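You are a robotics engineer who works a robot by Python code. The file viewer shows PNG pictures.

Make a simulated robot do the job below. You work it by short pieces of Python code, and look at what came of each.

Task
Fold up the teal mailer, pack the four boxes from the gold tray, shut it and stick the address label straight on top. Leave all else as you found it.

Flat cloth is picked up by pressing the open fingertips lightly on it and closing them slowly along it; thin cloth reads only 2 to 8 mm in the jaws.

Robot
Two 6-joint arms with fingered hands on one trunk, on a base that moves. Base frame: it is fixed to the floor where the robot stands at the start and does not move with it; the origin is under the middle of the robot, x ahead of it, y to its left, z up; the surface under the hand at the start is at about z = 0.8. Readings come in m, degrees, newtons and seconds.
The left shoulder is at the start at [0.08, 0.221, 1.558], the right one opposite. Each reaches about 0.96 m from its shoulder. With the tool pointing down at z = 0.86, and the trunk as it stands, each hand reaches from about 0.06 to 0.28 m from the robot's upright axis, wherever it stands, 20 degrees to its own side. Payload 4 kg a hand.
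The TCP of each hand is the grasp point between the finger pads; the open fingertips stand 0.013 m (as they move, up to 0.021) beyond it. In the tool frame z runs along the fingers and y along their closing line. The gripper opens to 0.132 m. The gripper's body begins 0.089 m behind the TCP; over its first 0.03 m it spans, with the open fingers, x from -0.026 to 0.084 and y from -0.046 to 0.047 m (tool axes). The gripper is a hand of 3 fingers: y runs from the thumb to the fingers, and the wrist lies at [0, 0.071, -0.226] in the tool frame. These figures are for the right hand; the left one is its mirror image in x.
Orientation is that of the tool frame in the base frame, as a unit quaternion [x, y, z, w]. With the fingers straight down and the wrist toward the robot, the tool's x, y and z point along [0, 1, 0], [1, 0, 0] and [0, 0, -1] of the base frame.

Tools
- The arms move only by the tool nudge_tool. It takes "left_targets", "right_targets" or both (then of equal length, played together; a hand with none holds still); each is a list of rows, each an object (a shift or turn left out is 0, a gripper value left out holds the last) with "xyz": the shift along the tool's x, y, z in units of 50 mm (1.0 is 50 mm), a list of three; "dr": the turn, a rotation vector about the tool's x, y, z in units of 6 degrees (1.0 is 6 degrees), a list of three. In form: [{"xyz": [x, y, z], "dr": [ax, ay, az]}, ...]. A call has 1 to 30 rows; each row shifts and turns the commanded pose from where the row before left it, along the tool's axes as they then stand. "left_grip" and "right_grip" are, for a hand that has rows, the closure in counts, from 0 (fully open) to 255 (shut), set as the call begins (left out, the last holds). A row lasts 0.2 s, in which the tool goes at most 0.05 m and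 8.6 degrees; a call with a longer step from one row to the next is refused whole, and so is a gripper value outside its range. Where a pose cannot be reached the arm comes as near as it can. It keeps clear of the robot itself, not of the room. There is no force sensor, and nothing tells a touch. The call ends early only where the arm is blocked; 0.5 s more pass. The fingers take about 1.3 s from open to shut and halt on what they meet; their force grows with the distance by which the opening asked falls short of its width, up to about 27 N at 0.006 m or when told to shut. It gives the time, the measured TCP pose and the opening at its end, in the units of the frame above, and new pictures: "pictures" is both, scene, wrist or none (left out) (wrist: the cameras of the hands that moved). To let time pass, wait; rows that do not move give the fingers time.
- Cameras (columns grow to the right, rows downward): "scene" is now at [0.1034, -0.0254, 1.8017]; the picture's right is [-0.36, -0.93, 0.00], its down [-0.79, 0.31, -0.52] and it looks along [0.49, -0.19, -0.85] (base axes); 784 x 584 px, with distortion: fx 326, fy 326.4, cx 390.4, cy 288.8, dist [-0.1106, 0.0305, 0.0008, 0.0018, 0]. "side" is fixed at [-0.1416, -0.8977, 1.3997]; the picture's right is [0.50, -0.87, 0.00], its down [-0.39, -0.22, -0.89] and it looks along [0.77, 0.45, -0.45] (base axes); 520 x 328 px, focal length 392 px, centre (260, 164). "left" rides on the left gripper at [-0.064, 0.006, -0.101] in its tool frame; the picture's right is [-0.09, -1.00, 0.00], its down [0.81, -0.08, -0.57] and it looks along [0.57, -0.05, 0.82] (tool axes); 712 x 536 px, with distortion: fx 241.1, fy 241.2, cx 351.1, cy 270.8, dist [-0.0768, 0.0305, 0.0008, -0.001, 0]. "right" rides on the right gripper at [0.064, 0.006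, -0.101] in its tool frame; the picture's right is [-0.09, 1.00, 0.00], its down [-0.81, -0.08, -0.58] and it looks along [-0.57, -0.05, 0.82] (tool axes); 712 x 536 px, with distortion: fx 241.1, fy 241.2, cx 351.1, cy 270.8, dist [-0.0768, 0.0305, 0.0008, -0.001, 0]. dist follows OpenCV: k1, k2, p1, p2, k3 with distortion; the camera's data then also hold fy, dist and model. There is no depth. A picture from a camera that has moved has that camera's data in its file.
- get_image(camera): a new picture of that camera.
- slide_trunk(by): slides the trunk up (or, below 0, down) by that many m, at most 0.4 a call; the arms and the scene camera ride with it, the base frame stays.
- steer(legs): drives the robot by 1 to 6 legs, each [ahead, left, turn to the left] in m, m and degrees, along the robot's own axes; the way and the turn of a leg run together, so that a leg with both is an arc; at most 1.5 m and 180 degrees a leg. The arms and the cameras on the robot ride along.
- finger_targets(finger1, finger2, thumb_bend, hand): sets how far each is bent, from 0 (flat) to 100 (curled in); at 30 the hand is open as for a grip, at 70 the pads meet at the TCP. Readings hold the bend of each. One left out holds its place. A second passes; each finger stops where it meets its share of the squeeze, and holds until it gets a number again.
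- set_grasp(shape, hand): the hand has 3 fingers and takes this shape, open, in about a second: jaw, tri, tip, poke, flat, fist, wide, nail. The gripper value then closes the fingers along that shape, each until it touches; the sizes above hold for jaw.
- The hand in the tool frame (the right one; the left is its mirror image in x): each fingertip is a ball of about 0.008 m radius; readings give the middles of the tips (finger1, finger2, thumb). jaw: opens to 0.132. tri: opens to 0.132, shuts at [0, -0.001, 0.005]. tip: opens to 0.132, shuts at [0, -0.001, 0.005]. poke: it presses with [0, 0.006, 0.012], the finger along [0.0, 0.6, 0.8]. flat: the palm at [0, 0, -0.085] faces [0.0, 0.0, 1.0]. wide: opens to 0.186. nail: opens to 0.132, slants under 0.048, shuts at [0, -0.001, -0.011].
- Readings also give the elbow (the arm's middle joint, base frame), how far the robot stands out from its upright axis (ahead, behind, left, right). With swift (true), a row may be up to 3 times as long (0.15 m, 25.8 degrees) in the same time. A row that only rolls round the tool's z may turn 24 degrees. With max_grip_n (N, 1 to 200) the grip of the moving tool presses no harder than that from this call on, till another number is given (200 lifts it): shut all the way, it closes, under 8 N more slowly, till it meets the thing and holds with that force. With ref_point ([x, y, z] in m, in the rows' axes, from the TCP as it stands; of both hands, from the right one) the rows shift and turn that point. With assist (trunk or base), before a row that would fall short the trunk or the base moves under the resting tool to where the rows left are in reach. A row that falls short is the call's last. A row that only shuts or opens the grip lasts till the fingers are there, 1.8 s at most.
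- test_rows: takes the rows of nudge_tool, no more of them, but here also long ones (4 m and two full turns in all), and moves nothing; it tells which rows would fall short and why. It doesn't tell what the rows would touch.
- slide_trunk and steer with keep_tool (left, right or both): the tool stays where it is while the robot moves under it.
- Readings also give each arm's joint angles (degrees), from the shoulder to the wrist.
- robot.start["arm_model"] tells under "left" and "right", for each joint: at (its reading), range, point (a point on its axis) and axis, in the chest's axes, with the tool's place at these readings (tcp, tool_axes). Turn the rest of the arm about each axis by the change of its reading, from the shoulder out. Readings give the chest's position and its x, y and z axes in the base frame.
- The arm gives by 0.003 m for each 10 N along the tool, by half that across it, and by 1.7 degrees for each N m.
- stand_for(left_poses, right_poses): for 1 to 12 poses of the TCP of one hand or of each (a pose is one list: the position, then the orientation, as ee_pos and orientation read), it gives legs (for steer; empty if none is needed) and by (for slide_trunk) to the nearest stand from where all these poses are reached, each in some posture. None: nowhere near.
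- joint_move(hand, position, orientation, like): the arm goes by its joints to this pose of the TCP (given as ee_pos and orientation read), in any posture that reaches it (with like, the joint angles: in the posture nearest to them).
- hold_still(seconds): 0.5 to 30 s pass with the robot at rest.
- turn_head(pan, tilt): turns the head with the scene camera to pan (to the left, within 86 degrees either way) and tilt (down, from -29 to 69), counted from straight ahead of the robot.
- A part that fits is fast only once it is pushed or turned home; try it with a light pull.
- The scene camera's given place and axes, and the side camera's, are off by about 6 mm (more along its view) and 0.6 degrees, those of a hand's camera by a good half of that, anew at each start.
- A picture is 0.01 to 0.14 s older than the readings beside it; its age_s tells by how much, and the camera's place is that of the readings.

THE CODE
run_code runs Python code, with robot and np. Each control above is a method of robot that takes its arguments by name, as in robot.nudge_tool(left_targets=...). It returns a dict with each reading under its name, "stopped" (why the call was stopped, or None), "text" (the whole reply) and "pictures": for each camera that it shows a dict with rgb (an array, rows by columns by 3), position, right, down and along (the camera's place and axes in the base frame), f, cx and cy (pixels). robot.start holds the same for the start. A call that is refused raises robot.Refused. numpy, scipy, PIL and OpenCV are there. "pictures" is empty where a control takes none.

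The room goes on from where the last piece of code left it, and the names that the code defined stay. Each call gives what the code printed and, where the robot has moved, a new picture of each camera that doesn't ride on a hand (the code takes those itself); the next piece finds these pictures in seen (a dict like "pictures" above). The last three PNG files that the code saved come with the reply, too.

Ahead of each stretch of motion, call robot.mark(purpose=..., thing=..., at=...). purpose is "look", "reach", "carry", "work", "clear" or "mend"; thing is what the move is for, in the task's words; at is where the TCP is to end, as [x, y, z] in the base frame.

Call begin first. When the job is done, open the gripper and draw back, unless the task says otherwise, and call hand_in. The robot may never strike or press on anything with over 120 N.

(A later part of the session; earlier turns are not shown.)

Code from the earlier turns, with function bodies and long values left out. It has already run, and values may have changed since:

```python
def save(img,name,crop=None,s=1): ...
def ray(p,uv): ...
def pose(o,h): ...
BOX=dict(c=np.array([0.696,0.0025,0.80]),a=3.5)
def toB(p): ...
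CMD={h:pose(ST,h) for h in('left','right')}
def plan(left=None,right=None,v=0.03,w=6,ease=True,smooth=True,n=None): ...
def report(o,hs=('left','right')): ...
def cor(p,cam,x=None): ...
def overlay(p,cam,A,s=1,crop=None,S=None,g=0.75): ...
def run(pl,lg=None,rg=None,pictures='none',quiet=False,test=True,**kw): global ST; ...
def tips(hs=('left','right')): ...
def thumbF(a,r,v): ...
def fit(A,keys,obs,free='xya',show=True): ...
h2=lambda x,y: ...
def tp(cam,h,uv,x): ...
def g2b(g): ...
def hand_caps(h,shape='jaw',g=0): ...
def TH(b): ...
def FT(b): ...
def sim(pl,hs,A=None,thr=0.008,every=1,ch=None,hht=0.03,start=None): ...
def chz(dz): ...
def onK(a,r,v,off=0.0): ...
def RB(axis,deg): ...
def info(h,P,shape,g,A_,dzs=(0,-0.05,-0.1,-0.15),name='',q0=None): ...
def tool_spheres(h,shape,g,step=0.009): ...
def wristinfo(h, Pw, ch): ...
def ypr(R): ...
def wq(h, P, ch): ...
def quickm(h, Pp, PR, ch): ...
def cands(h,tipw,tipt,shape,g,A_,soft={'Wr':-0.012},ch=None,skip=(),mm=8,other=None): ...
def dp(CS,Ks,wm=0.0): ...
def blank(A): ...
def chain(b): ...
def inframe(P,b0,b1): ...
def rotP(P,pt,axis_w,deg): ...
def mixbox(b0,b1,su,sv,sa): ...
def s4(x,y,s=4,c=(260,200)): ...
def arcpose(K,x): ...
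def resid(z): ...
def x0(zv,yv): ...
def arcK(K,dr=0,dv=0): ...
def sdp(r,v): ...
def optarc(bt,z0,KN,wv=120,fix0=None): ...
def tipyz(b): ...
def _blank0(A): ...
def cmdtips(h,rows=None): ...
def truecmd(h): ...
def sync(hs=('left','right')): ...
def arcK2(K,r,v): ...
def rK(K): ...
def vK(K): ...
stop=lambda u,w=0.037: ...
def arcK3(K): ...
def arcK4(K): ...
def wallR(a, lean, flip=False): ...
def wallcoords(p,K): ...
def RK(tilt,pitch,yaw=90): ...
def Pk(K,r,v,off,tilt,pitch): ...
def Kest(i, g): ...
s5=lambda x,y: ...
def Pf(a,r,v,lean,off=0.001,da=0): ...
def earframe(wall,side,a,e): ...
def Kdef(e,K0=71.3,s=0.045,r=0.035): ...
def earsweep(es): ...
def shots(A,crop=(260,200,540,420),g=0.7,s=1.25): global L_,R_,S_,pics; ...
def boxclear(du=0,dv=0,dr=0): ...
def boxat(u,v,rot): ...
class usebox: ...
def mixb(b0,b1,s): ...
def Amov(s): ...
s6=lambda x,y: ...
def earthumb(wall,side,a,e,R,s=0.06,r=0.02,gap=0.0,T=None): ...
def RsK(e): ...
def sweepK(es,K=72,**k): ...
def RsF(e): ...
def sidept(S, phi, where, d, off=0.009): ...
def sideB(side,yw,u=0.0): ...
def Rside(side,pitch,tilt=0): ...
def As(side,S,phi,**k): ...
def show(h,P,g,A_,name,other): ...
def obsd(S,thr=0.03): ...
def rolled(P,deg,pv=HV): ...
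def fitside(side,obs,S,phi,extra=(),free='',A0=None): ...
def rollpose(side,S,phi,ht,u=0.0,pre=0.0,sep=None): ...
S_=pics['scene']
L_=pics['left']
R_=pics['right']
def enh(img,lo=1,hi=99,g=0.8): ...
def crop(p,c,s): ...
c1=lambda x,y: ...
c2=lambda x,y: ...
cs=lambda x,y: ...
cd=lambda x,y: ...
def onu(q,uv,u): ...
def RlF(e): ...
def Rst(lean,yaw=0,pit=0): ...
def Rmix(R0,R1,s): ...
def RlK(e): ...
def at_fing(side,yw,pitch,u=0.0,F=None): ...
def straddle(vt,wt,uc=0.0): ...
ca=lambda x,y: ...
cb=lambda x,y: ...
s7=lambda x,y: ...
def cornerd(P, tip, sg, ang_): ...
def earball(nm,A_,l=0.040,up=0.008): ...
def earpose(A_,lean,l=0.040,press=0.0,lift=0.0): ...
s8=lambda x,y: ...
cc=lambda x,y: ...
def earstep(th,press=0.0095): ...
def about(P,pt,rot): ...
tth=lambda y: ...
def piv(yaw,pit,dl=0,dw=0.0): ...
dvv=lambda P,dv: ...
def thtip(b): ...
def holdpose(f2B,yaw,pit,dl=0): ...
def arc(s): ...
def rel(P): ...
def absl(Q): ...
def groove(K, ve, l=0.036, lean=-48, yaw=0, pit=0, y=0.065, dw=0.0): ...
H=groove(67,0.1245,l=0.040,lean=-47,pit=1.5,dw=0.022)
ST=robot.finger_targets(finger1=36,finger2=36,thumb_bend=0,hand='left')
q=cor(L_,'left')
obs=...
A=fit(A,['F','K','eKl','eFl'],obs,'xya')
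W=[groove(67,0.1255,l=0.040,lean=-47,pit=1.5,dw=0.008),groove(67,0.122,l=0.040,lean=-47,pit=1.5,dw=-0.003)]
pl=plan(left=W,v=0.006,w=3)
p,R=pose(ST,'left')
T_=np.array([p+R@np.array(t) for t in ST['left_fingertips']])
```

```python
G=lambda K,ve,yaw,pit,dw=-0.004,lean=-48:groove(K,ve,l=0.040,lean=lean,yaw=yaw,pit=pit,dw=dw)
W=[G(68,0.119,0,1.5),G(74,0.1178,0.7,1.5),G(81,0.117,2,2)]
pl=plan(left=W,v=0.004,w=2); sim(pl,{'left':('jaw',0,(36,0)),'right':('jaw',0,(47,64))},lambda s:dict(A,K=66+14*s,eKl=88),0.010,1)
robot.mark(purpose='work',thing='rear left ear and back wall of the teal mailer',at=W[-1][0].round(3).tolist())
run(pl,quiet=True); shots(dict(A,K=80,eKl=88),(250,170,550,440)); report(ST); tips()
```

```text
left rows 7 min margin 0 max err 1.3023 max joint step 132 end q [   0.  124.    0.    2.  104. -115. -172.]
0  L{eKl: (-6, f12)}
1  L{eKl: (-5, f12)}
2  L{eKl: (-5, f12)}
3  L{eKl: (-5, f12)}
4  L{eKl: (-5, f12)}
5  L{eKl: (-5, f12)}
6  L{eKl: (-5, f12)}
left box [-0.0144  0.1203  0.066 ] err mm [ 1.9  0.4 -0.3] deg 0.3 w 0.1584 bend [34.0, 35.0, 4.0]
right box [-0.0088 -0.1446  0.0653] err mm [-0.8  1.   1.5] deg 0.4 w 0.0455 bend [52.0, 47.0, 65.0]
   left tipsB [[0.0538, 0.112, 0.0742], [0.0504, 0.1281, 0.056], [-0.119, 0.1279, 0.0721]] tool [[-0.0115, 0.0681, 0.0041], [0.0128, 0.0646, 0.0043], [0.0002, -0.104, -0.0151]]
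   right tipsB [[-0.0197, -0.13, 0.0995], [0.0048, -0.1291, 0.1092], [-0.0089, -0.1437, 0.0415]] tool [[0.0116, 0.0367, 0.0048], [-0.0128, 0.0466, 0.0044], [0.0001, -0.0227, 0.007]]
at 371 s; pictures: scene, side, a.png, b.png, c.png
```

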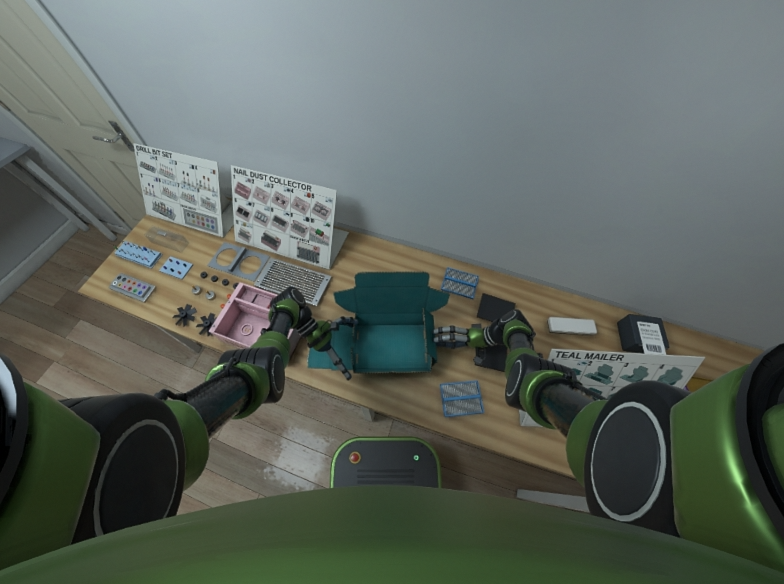

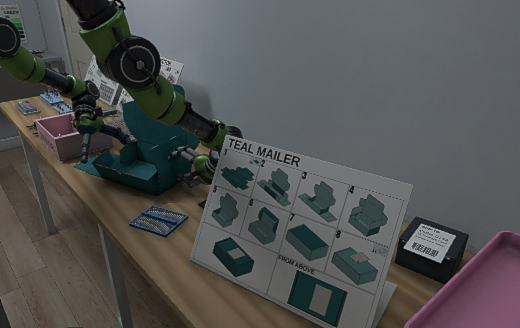

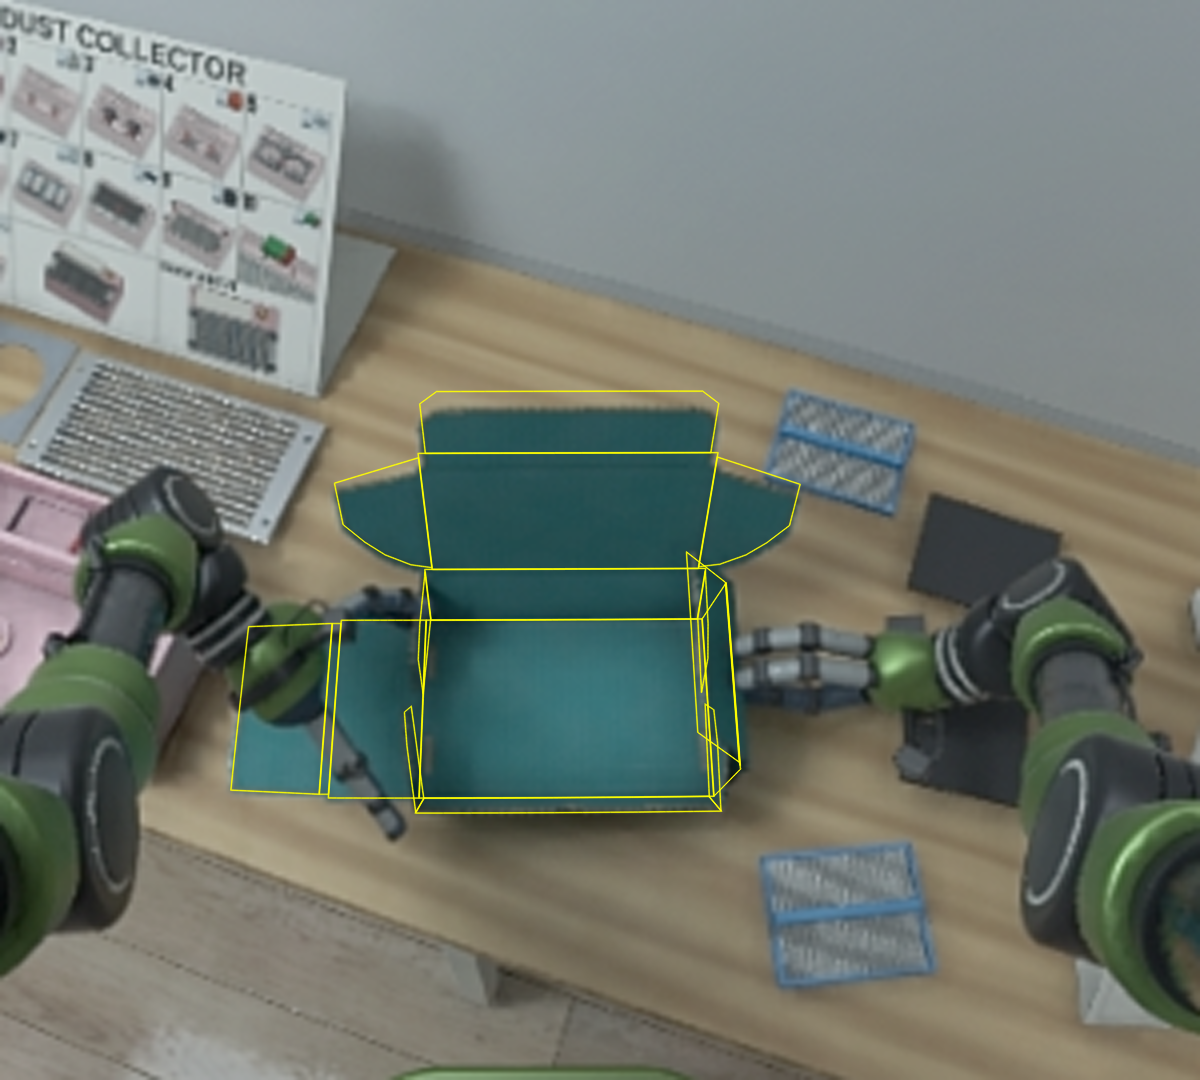

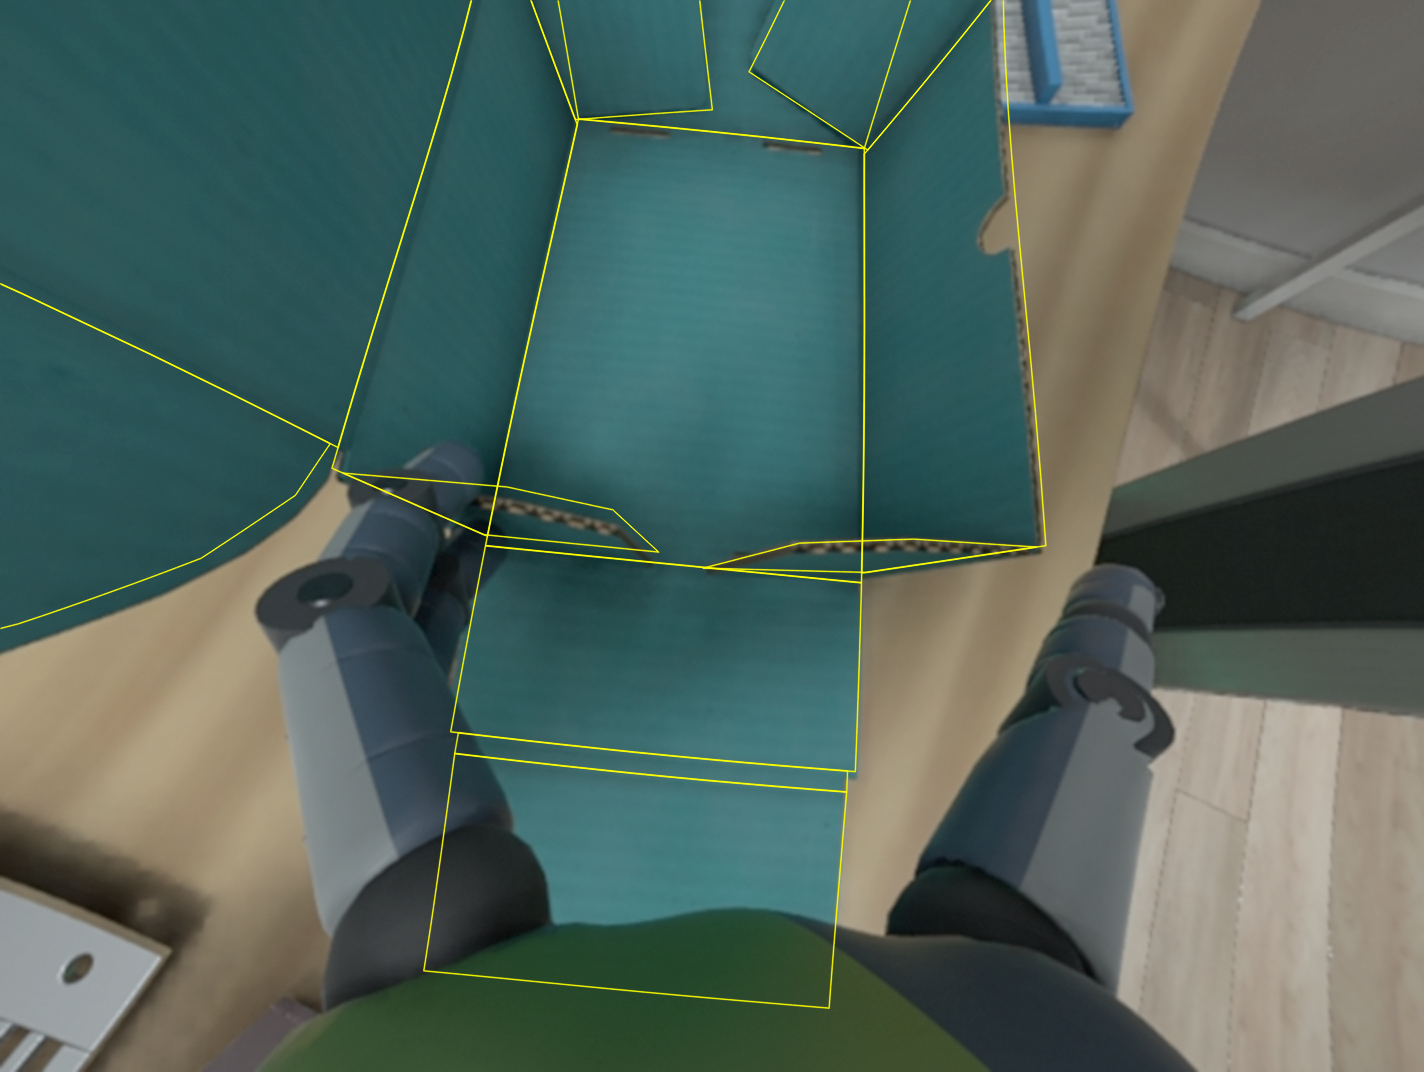

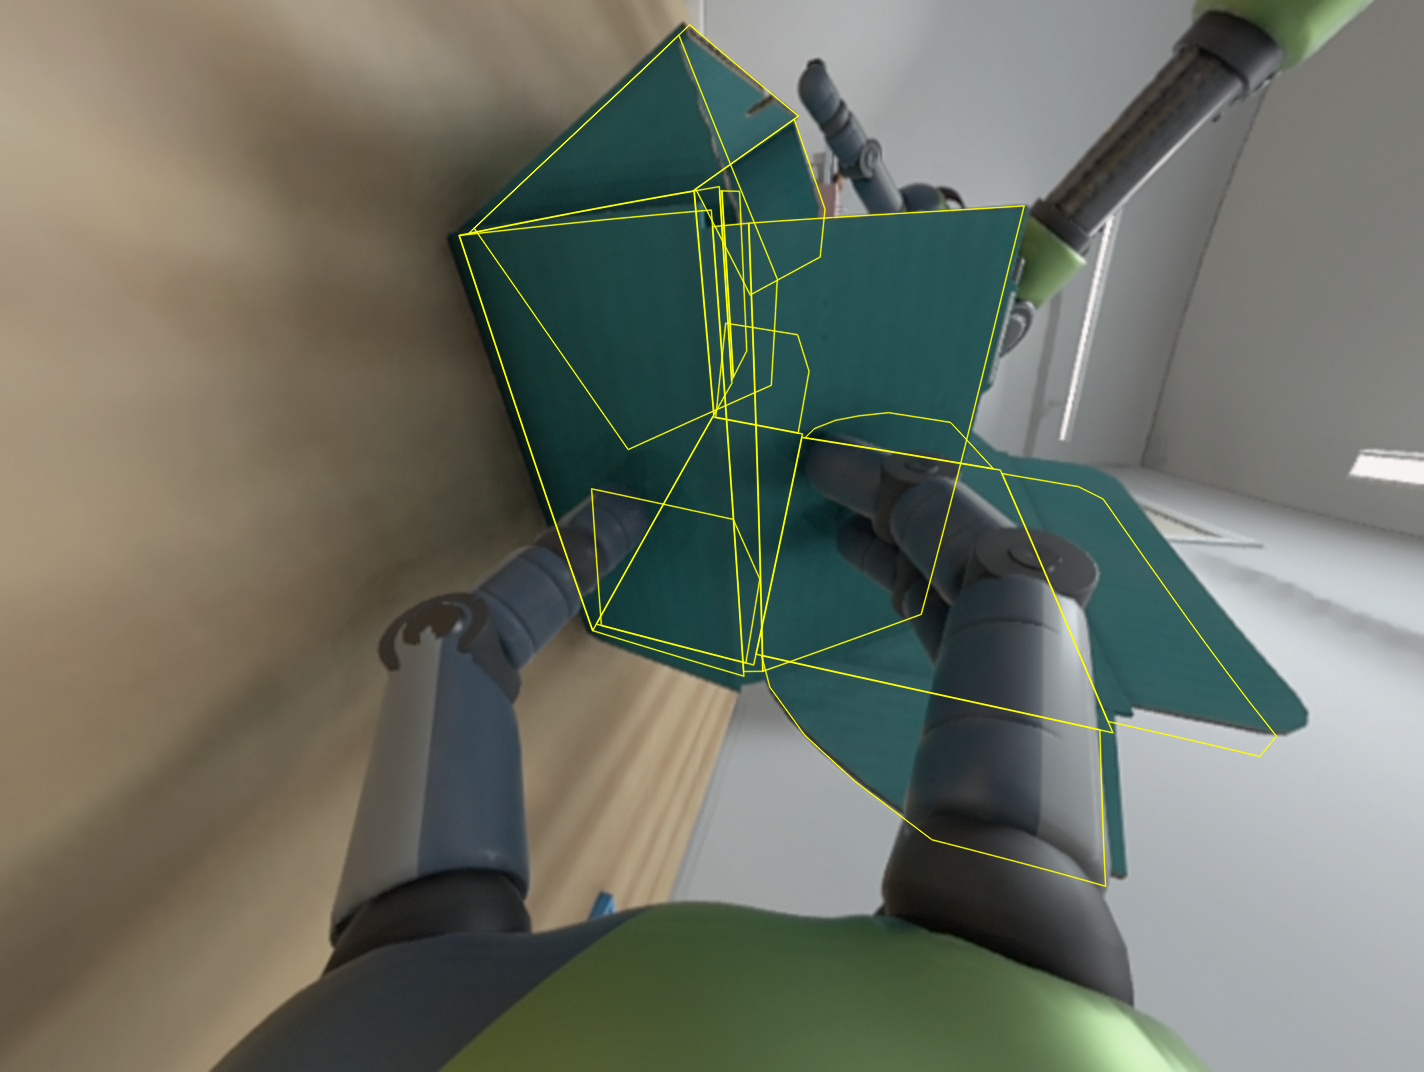

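```python
W=[G(86,0.1168,3.8,3,-0.005),G(89.5,0.1165,6,4.3,-0.0065)]
pl=plan(left=W,v=0.004,w=1.5); sim(pl,{'left':('jaw',0,(36,0)),'right':('jaw',0,(47,64))},lambda s:dict(A,K=82+8*s,eKl=88),0.012,1)
print([toB(W[-1][0]+W[-1][1]@thtip(b)).round(4).tolist() for b in(0,15,25,38)])
run(pl,quiet=True); A.update(K=90,eKl=86); shots(A,(250,170,550,440)); report(ST); tips()
```

```text
left rows 5 min margin 11 max err 0.0001 max joint step 2 end q [   7.   16.    0.   41.   35. -102.  -28.]
0  L{F: (12, th2), eKl: (-4, f12)}
1  L{eKl: (-5, f12)}
2  L{eKl: (-5, f12)}
3  L{eKl: (-6, f12)}
4  L{eKl: (-6, f12)}
[[-0.1317, 0.1145, 0.0577], [-0.1171, 0.1087, 0.0522], [-0.1067, 0.1058, 0.0494], [-0.0884, 0.1056, 0.0488]]
left box [-0.0249  0.1155  0.0589] err mm [2.8 0.6 2.7] deg 0.7 w 0.1473 bend [40.0, 35.0, 4.0]
right box [-0.0092 -0.1447  0.0656] err mm [-1.2  0.9  1.8] deg 0.1 w 0.0454 bend [53.0, 47.0, 65.0]
   left tipsB [[0.0313, 0.1076, 0.0673], [0.0407, 0.1261, 0.0517], [-0.1299, 0.1157, 0.0598]] tool [[-0.012, 0.0555, 0.0079], [0.0119, 0.0655, 0.0059], [0.0002, -0.104, -0.0151]]
   right tipsB [[-0.0202, -0.1302, 0.0998], [0.0043, -0.1291, 0.1095], [-0.0093, -0.1438, 0.0418]] tool [[0.0116, 0.0367, 0.0048], [-0.0128, 0.0466, 0.0044], [0.0001, -0.0227, 0.007]]
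at 373 s; pictures: scene, side, a.png, b.png, c.png
```

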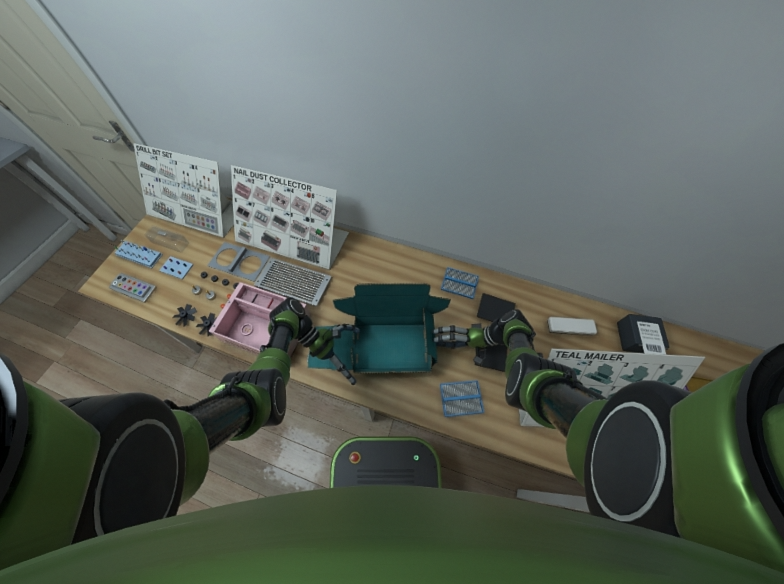

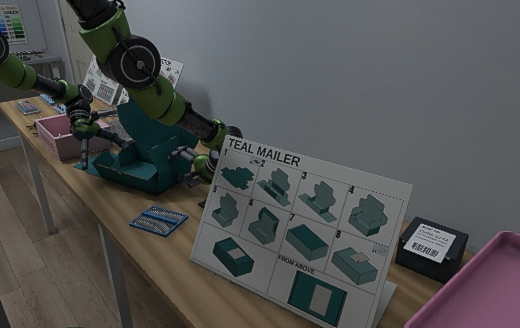

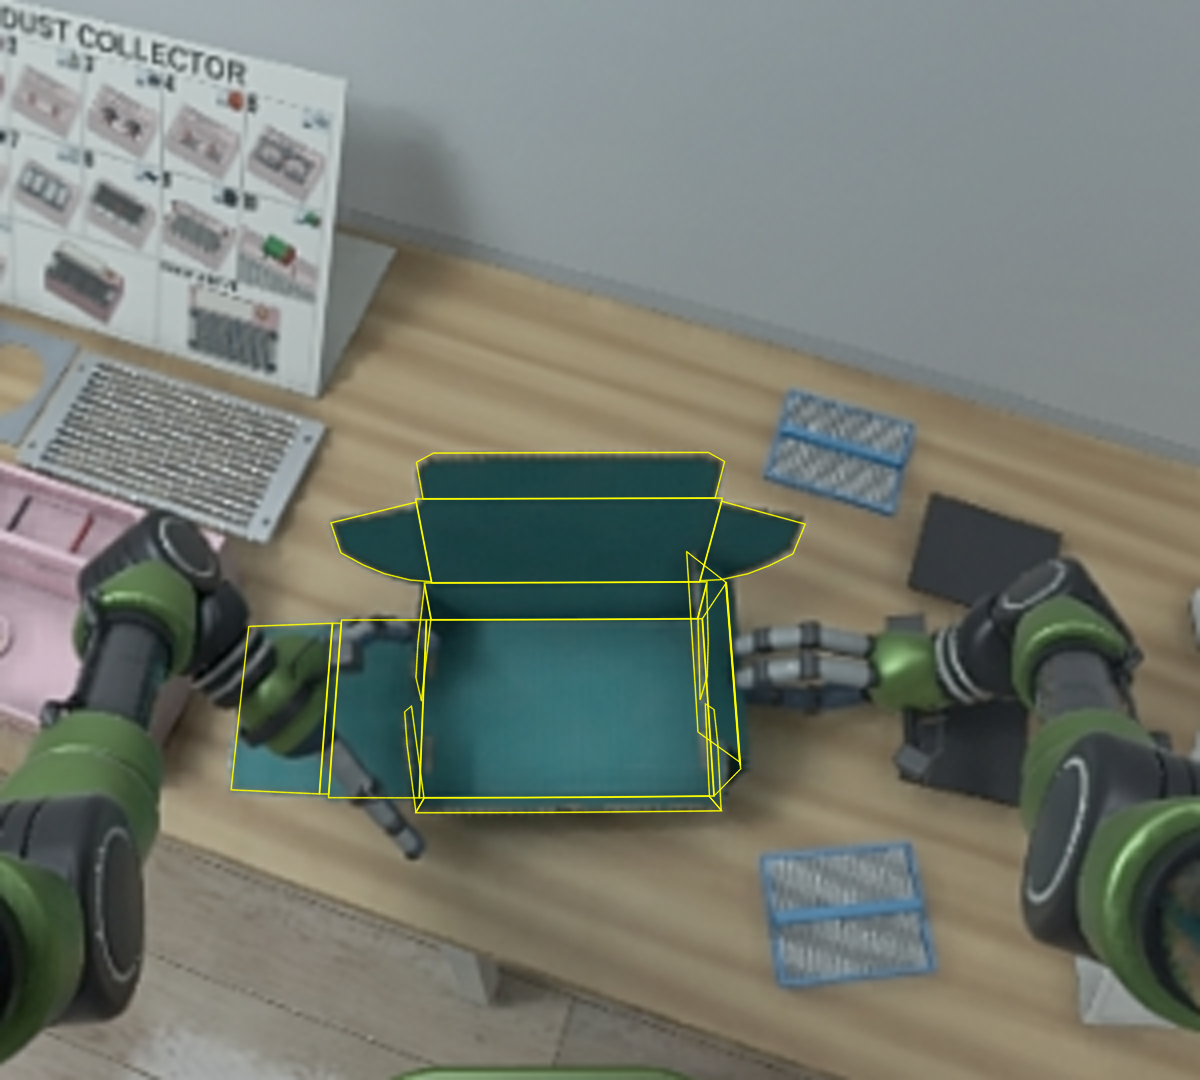

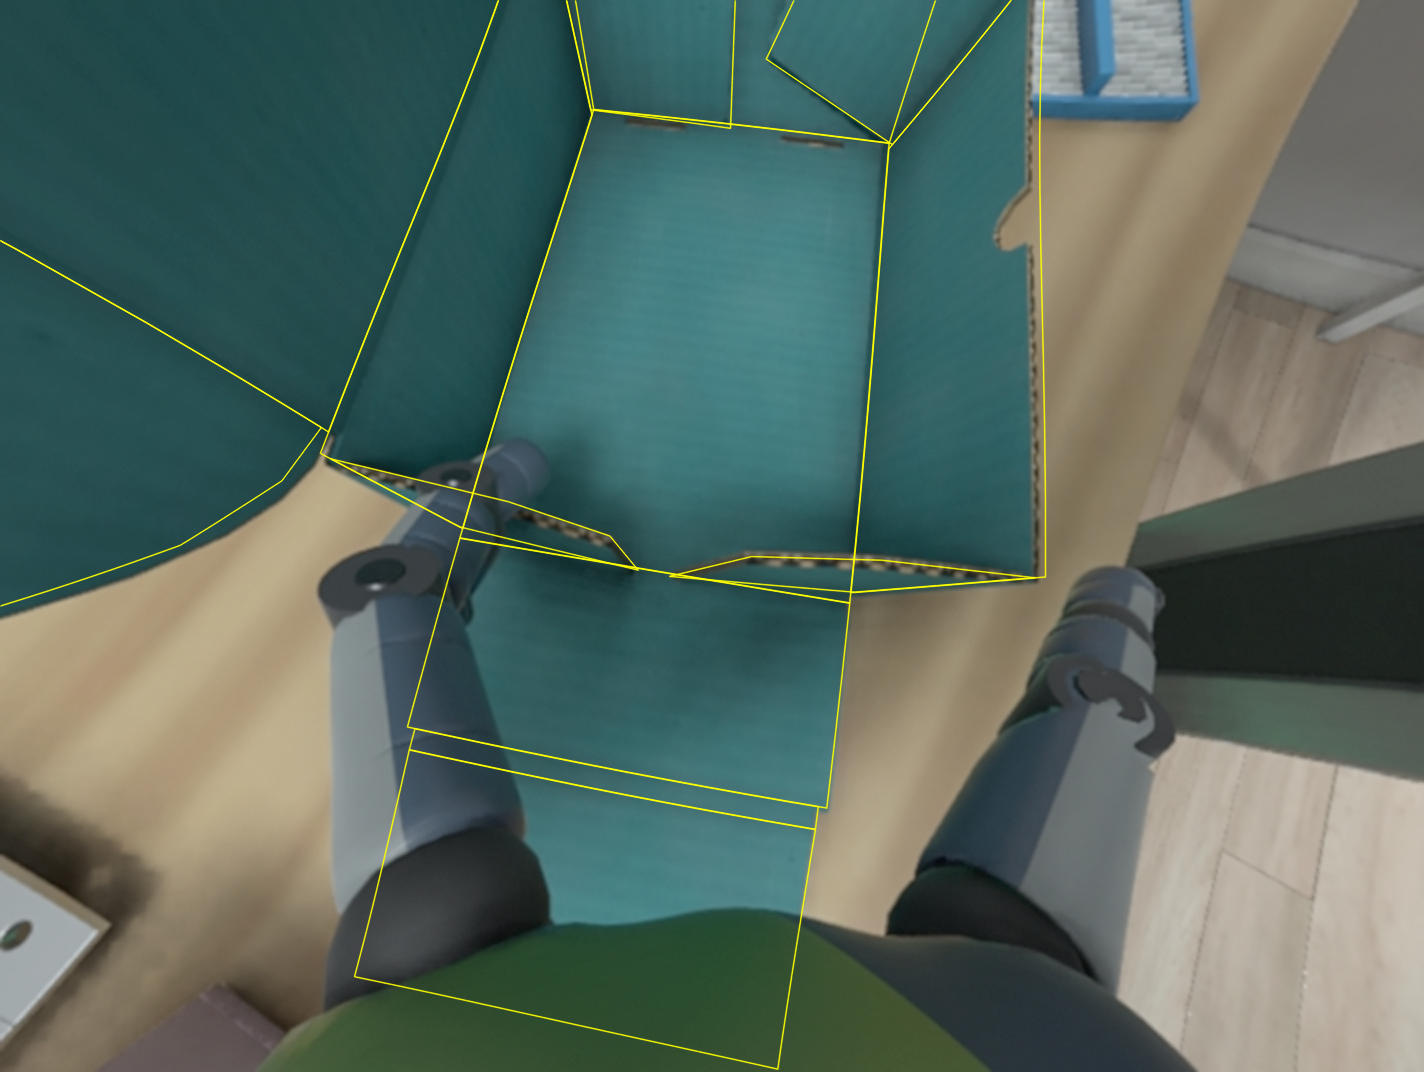

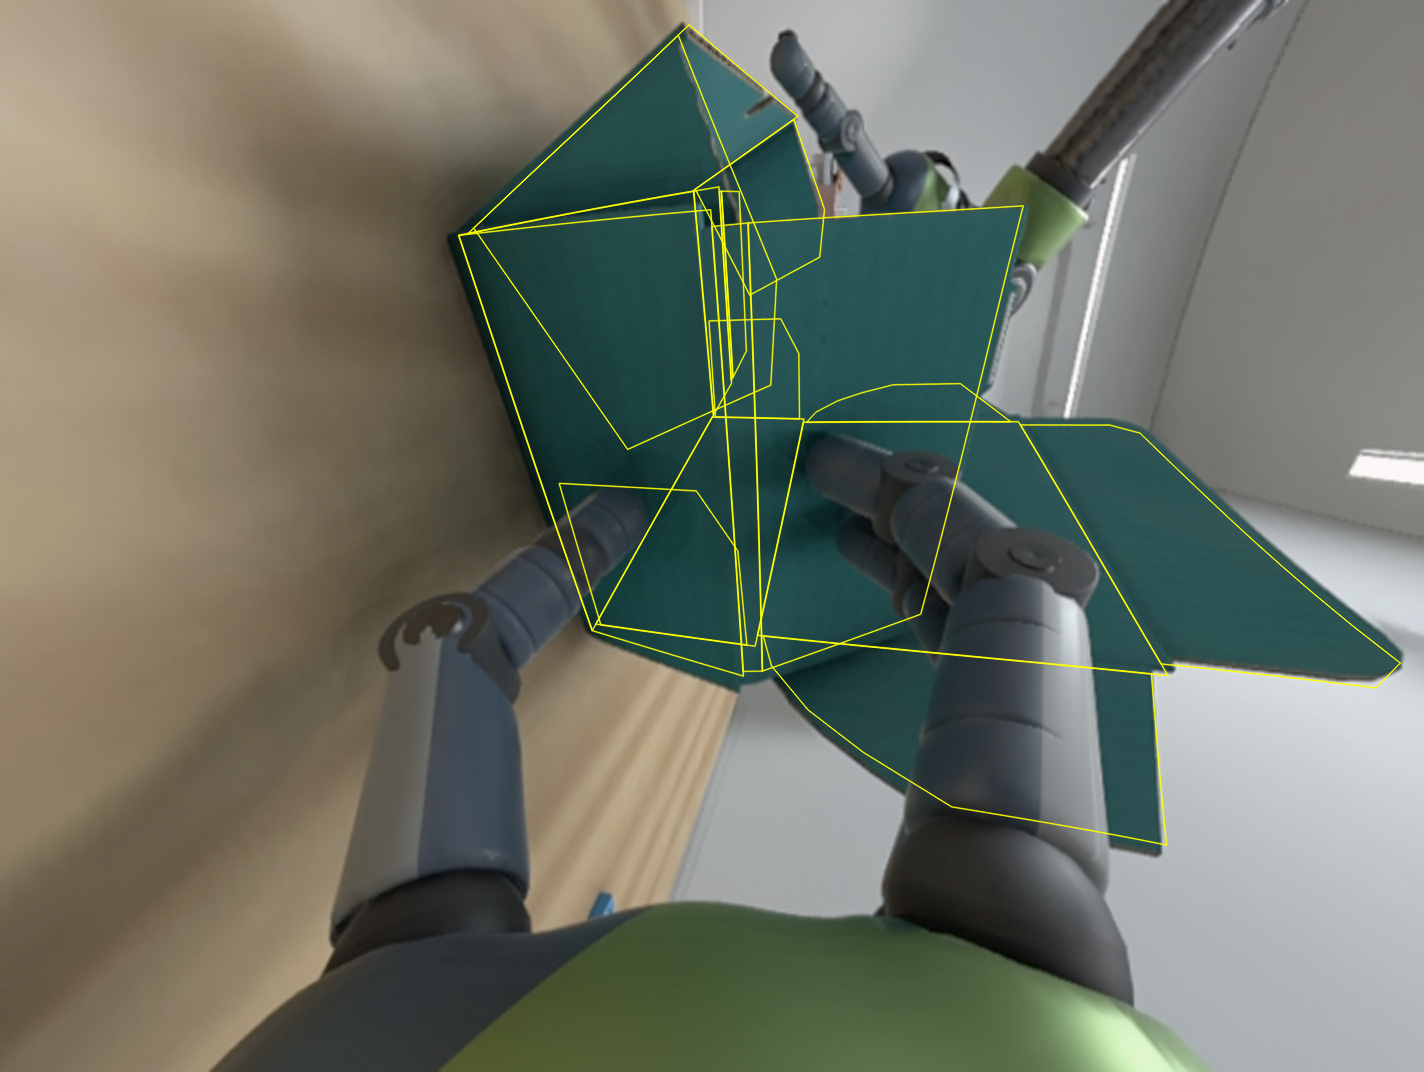

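```python
robot.mark(purpose='work',thing='front wall of the teal mailer',at=CMD['left'][0].round(3).tolist())
ST=robot.finger_targets(thumb_bend=38,hand='left'); A.update(F=88); shots(A,(250,170,550,440)); report(ST); tips()
```

```text
left box [-0.0268  0.1164  0.0575] err mm [0.9 1.4 1.3] deg 0.3 w 0.1135 bend [33.0, 32.0, 38.0]
right box [-0.009  -0.1446  0.0655] err mm [-1.   1.   1.7] deg 0.1 w 0.0457 bend [52.0, 47.0, 65.0]
   left tipsB [[0.0425, 0.1122, 0.0695], [0.0441, 0.1303, 0.0526], [-0.0844, 0.1061, 0.0493]] tool [[-0.0127, 0.0691, 0.0041], [0.0119, 0.0713, 0.0024], [0.0, -0.0589, 0.0054]]
   right tipsB [[-0.02, -0.1301, 0.0997], [0.0045, -0.129, 0.1094], [-0.0091, -0.1437, 0.0417]] tool [[0.0116, 0.0367, 0.0048], [-0.0128, 0.0466, 0.0044], [0.0001, -0.0227, 0.007]]
at 374 s; pictures: scene, side, a.png, b.png, c.png
```

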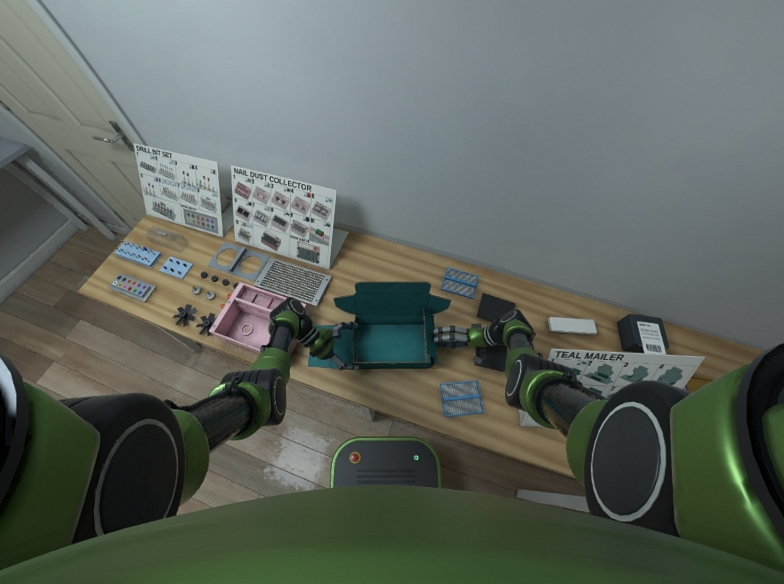

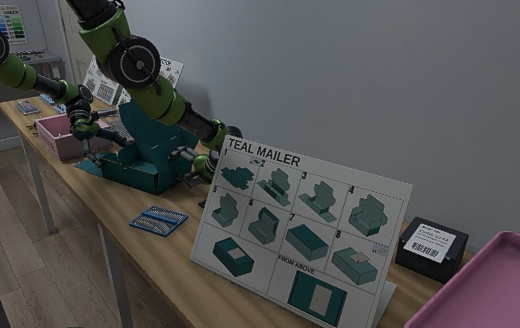

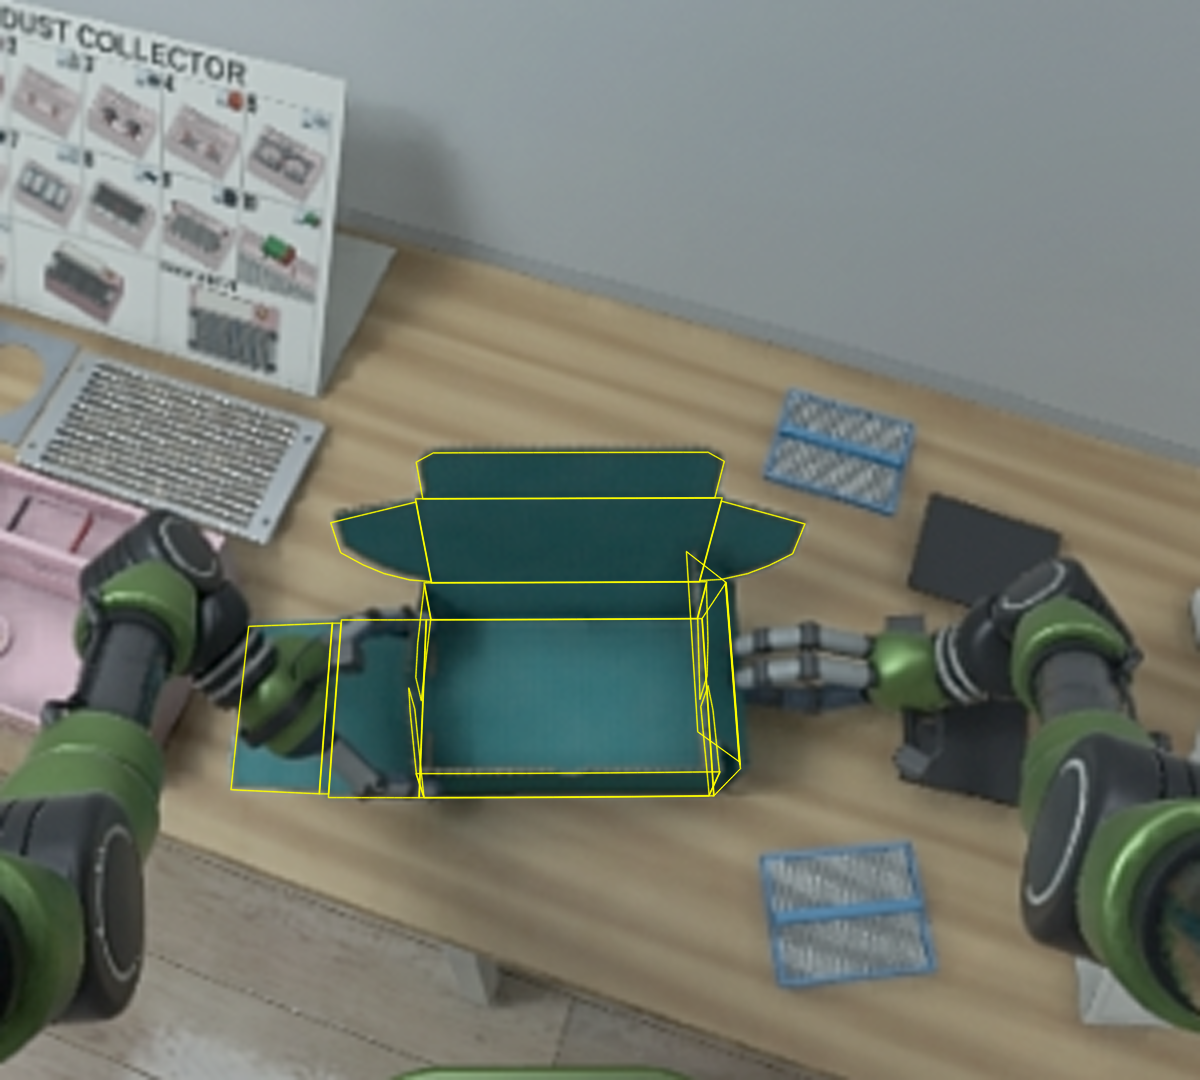

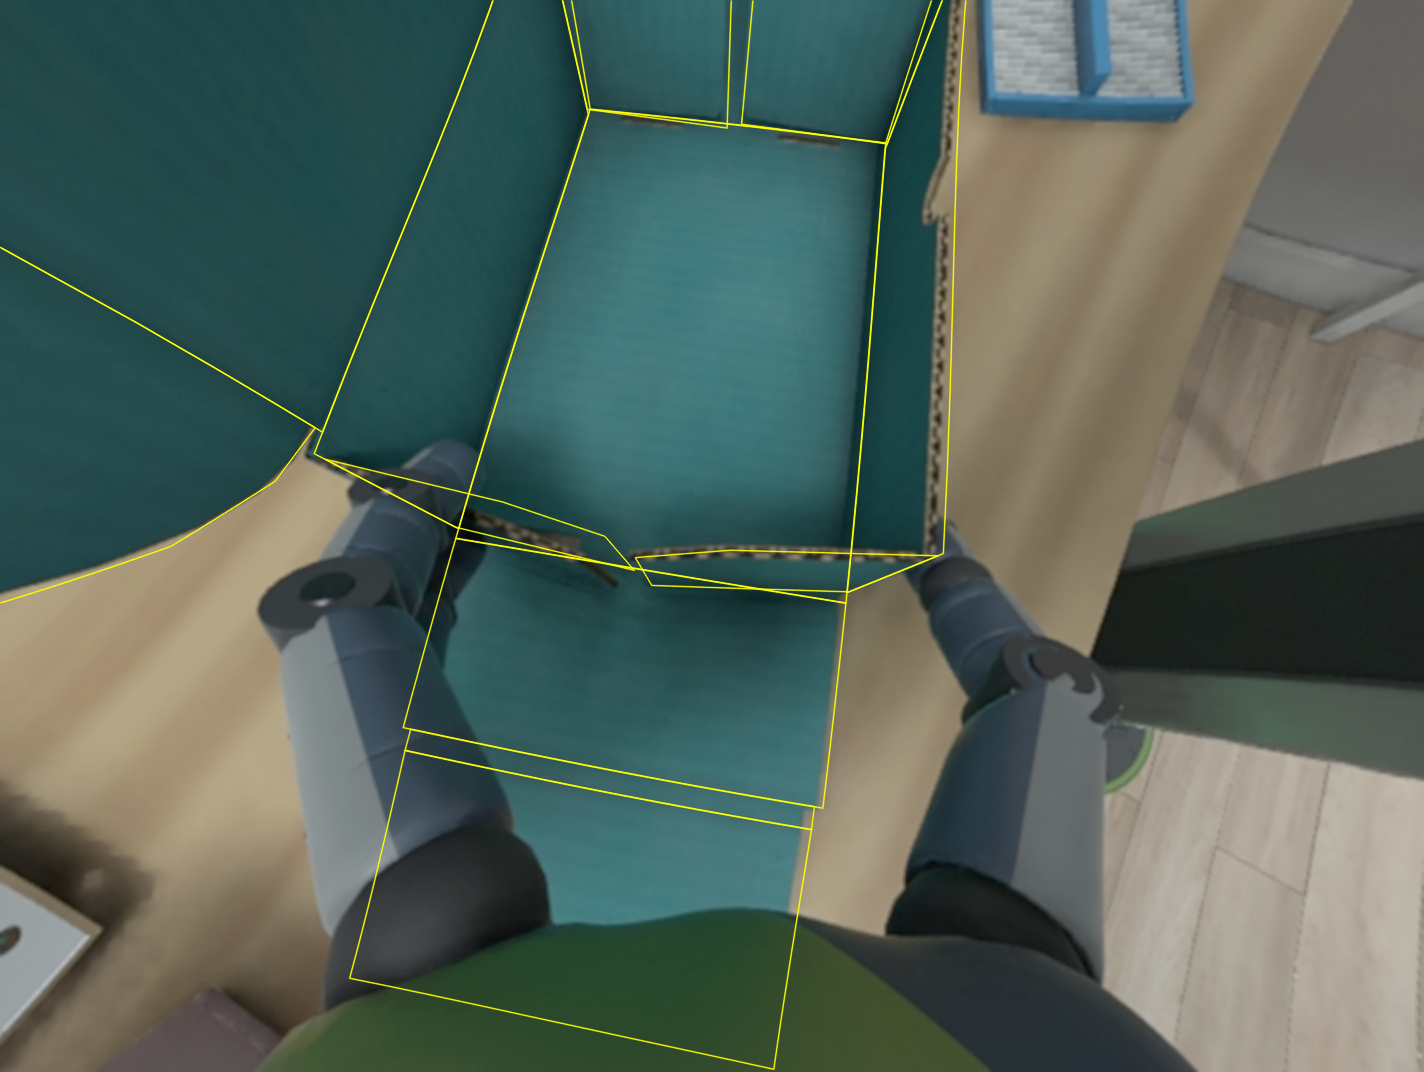

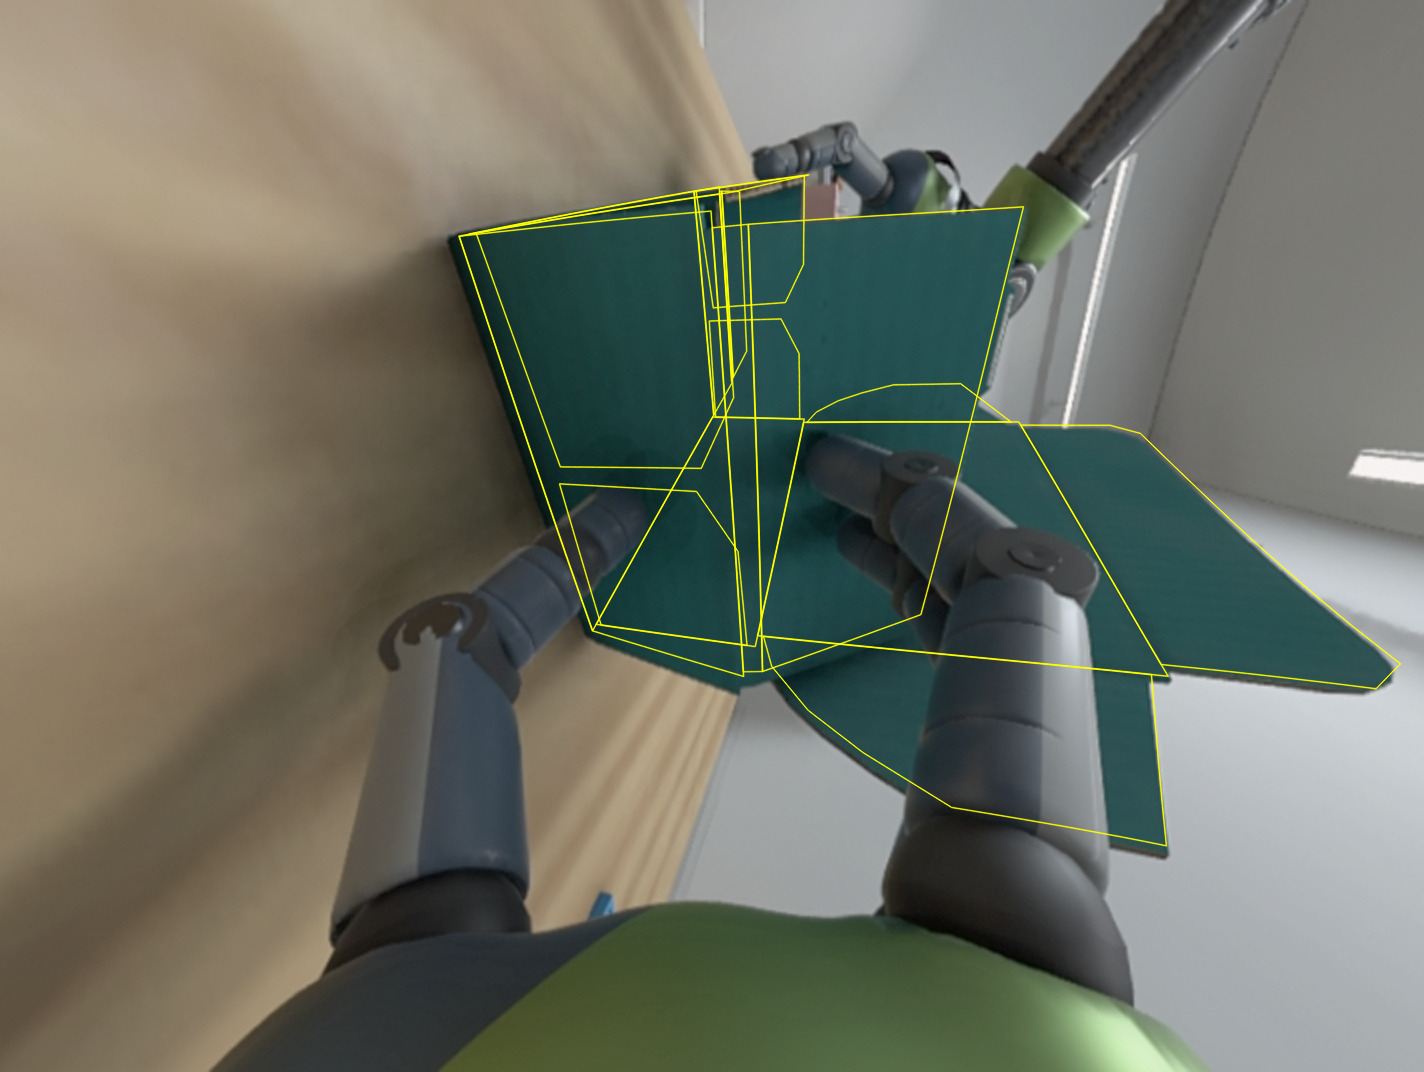

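```python
import time, inspect
print(A, BOX)
shots(A,(250,170,550,440)); report(ST); tips()
```

```text
{'F': 88, 'eFl': np.float64(82.19138350440656), 'eFr': 92, 'K': 90, 'Wr': 6, 'L': np.float64(2.2056925941772256), 'tip': 0, 'eKr': 92, 'T': 0, 'Wl': 4, 'Sr': np.float64(80.7279393833558), 'Pr': np.float64(20.43147672012936), 'Ir': np.float64(20.43147672012936), 'eKl': 86} {'c': array([ 0.64664266, -0.01738333,  0.80374601]), 'a': np.float64(0.5872910471685476)}
left box [-0.0268  0.1164  0.0575] err mm [0.9 1.4 1.3] deg 0.3 w 0.1135 bend [33.0, 32.0, 38.0]
right box [-0.009  -0.1446  0.0655] err mm [-1.   1.   1.7] deg 0.1 w 0.0457 bend [52.0, 47.0, 65.0]
   left tipsB [[0.0425, 0.1122, 0.0695], [0.0441, 0.1303, 0.0526], [-0.0844, 0.1061, 0.0493]] tool [[-0.0127, 0.0691, 0.0041], [0.0119, 0.0713, 0.0024], [0.0, -0.0589, 0.0054]]
   right tipsB [[-0.02, -0.1301, 0.0997], [0.0045, -0.129, 0.1094], [-0.0091, -0.1437, 0.0417]] tool [[0.0116, 0.0367, 0.0048], [-0.0128, 0.0466, 0.0044], [0.0001, -0.0227, 0.007]]
at 374 s; pictures: a.png, b.png, c.png
```

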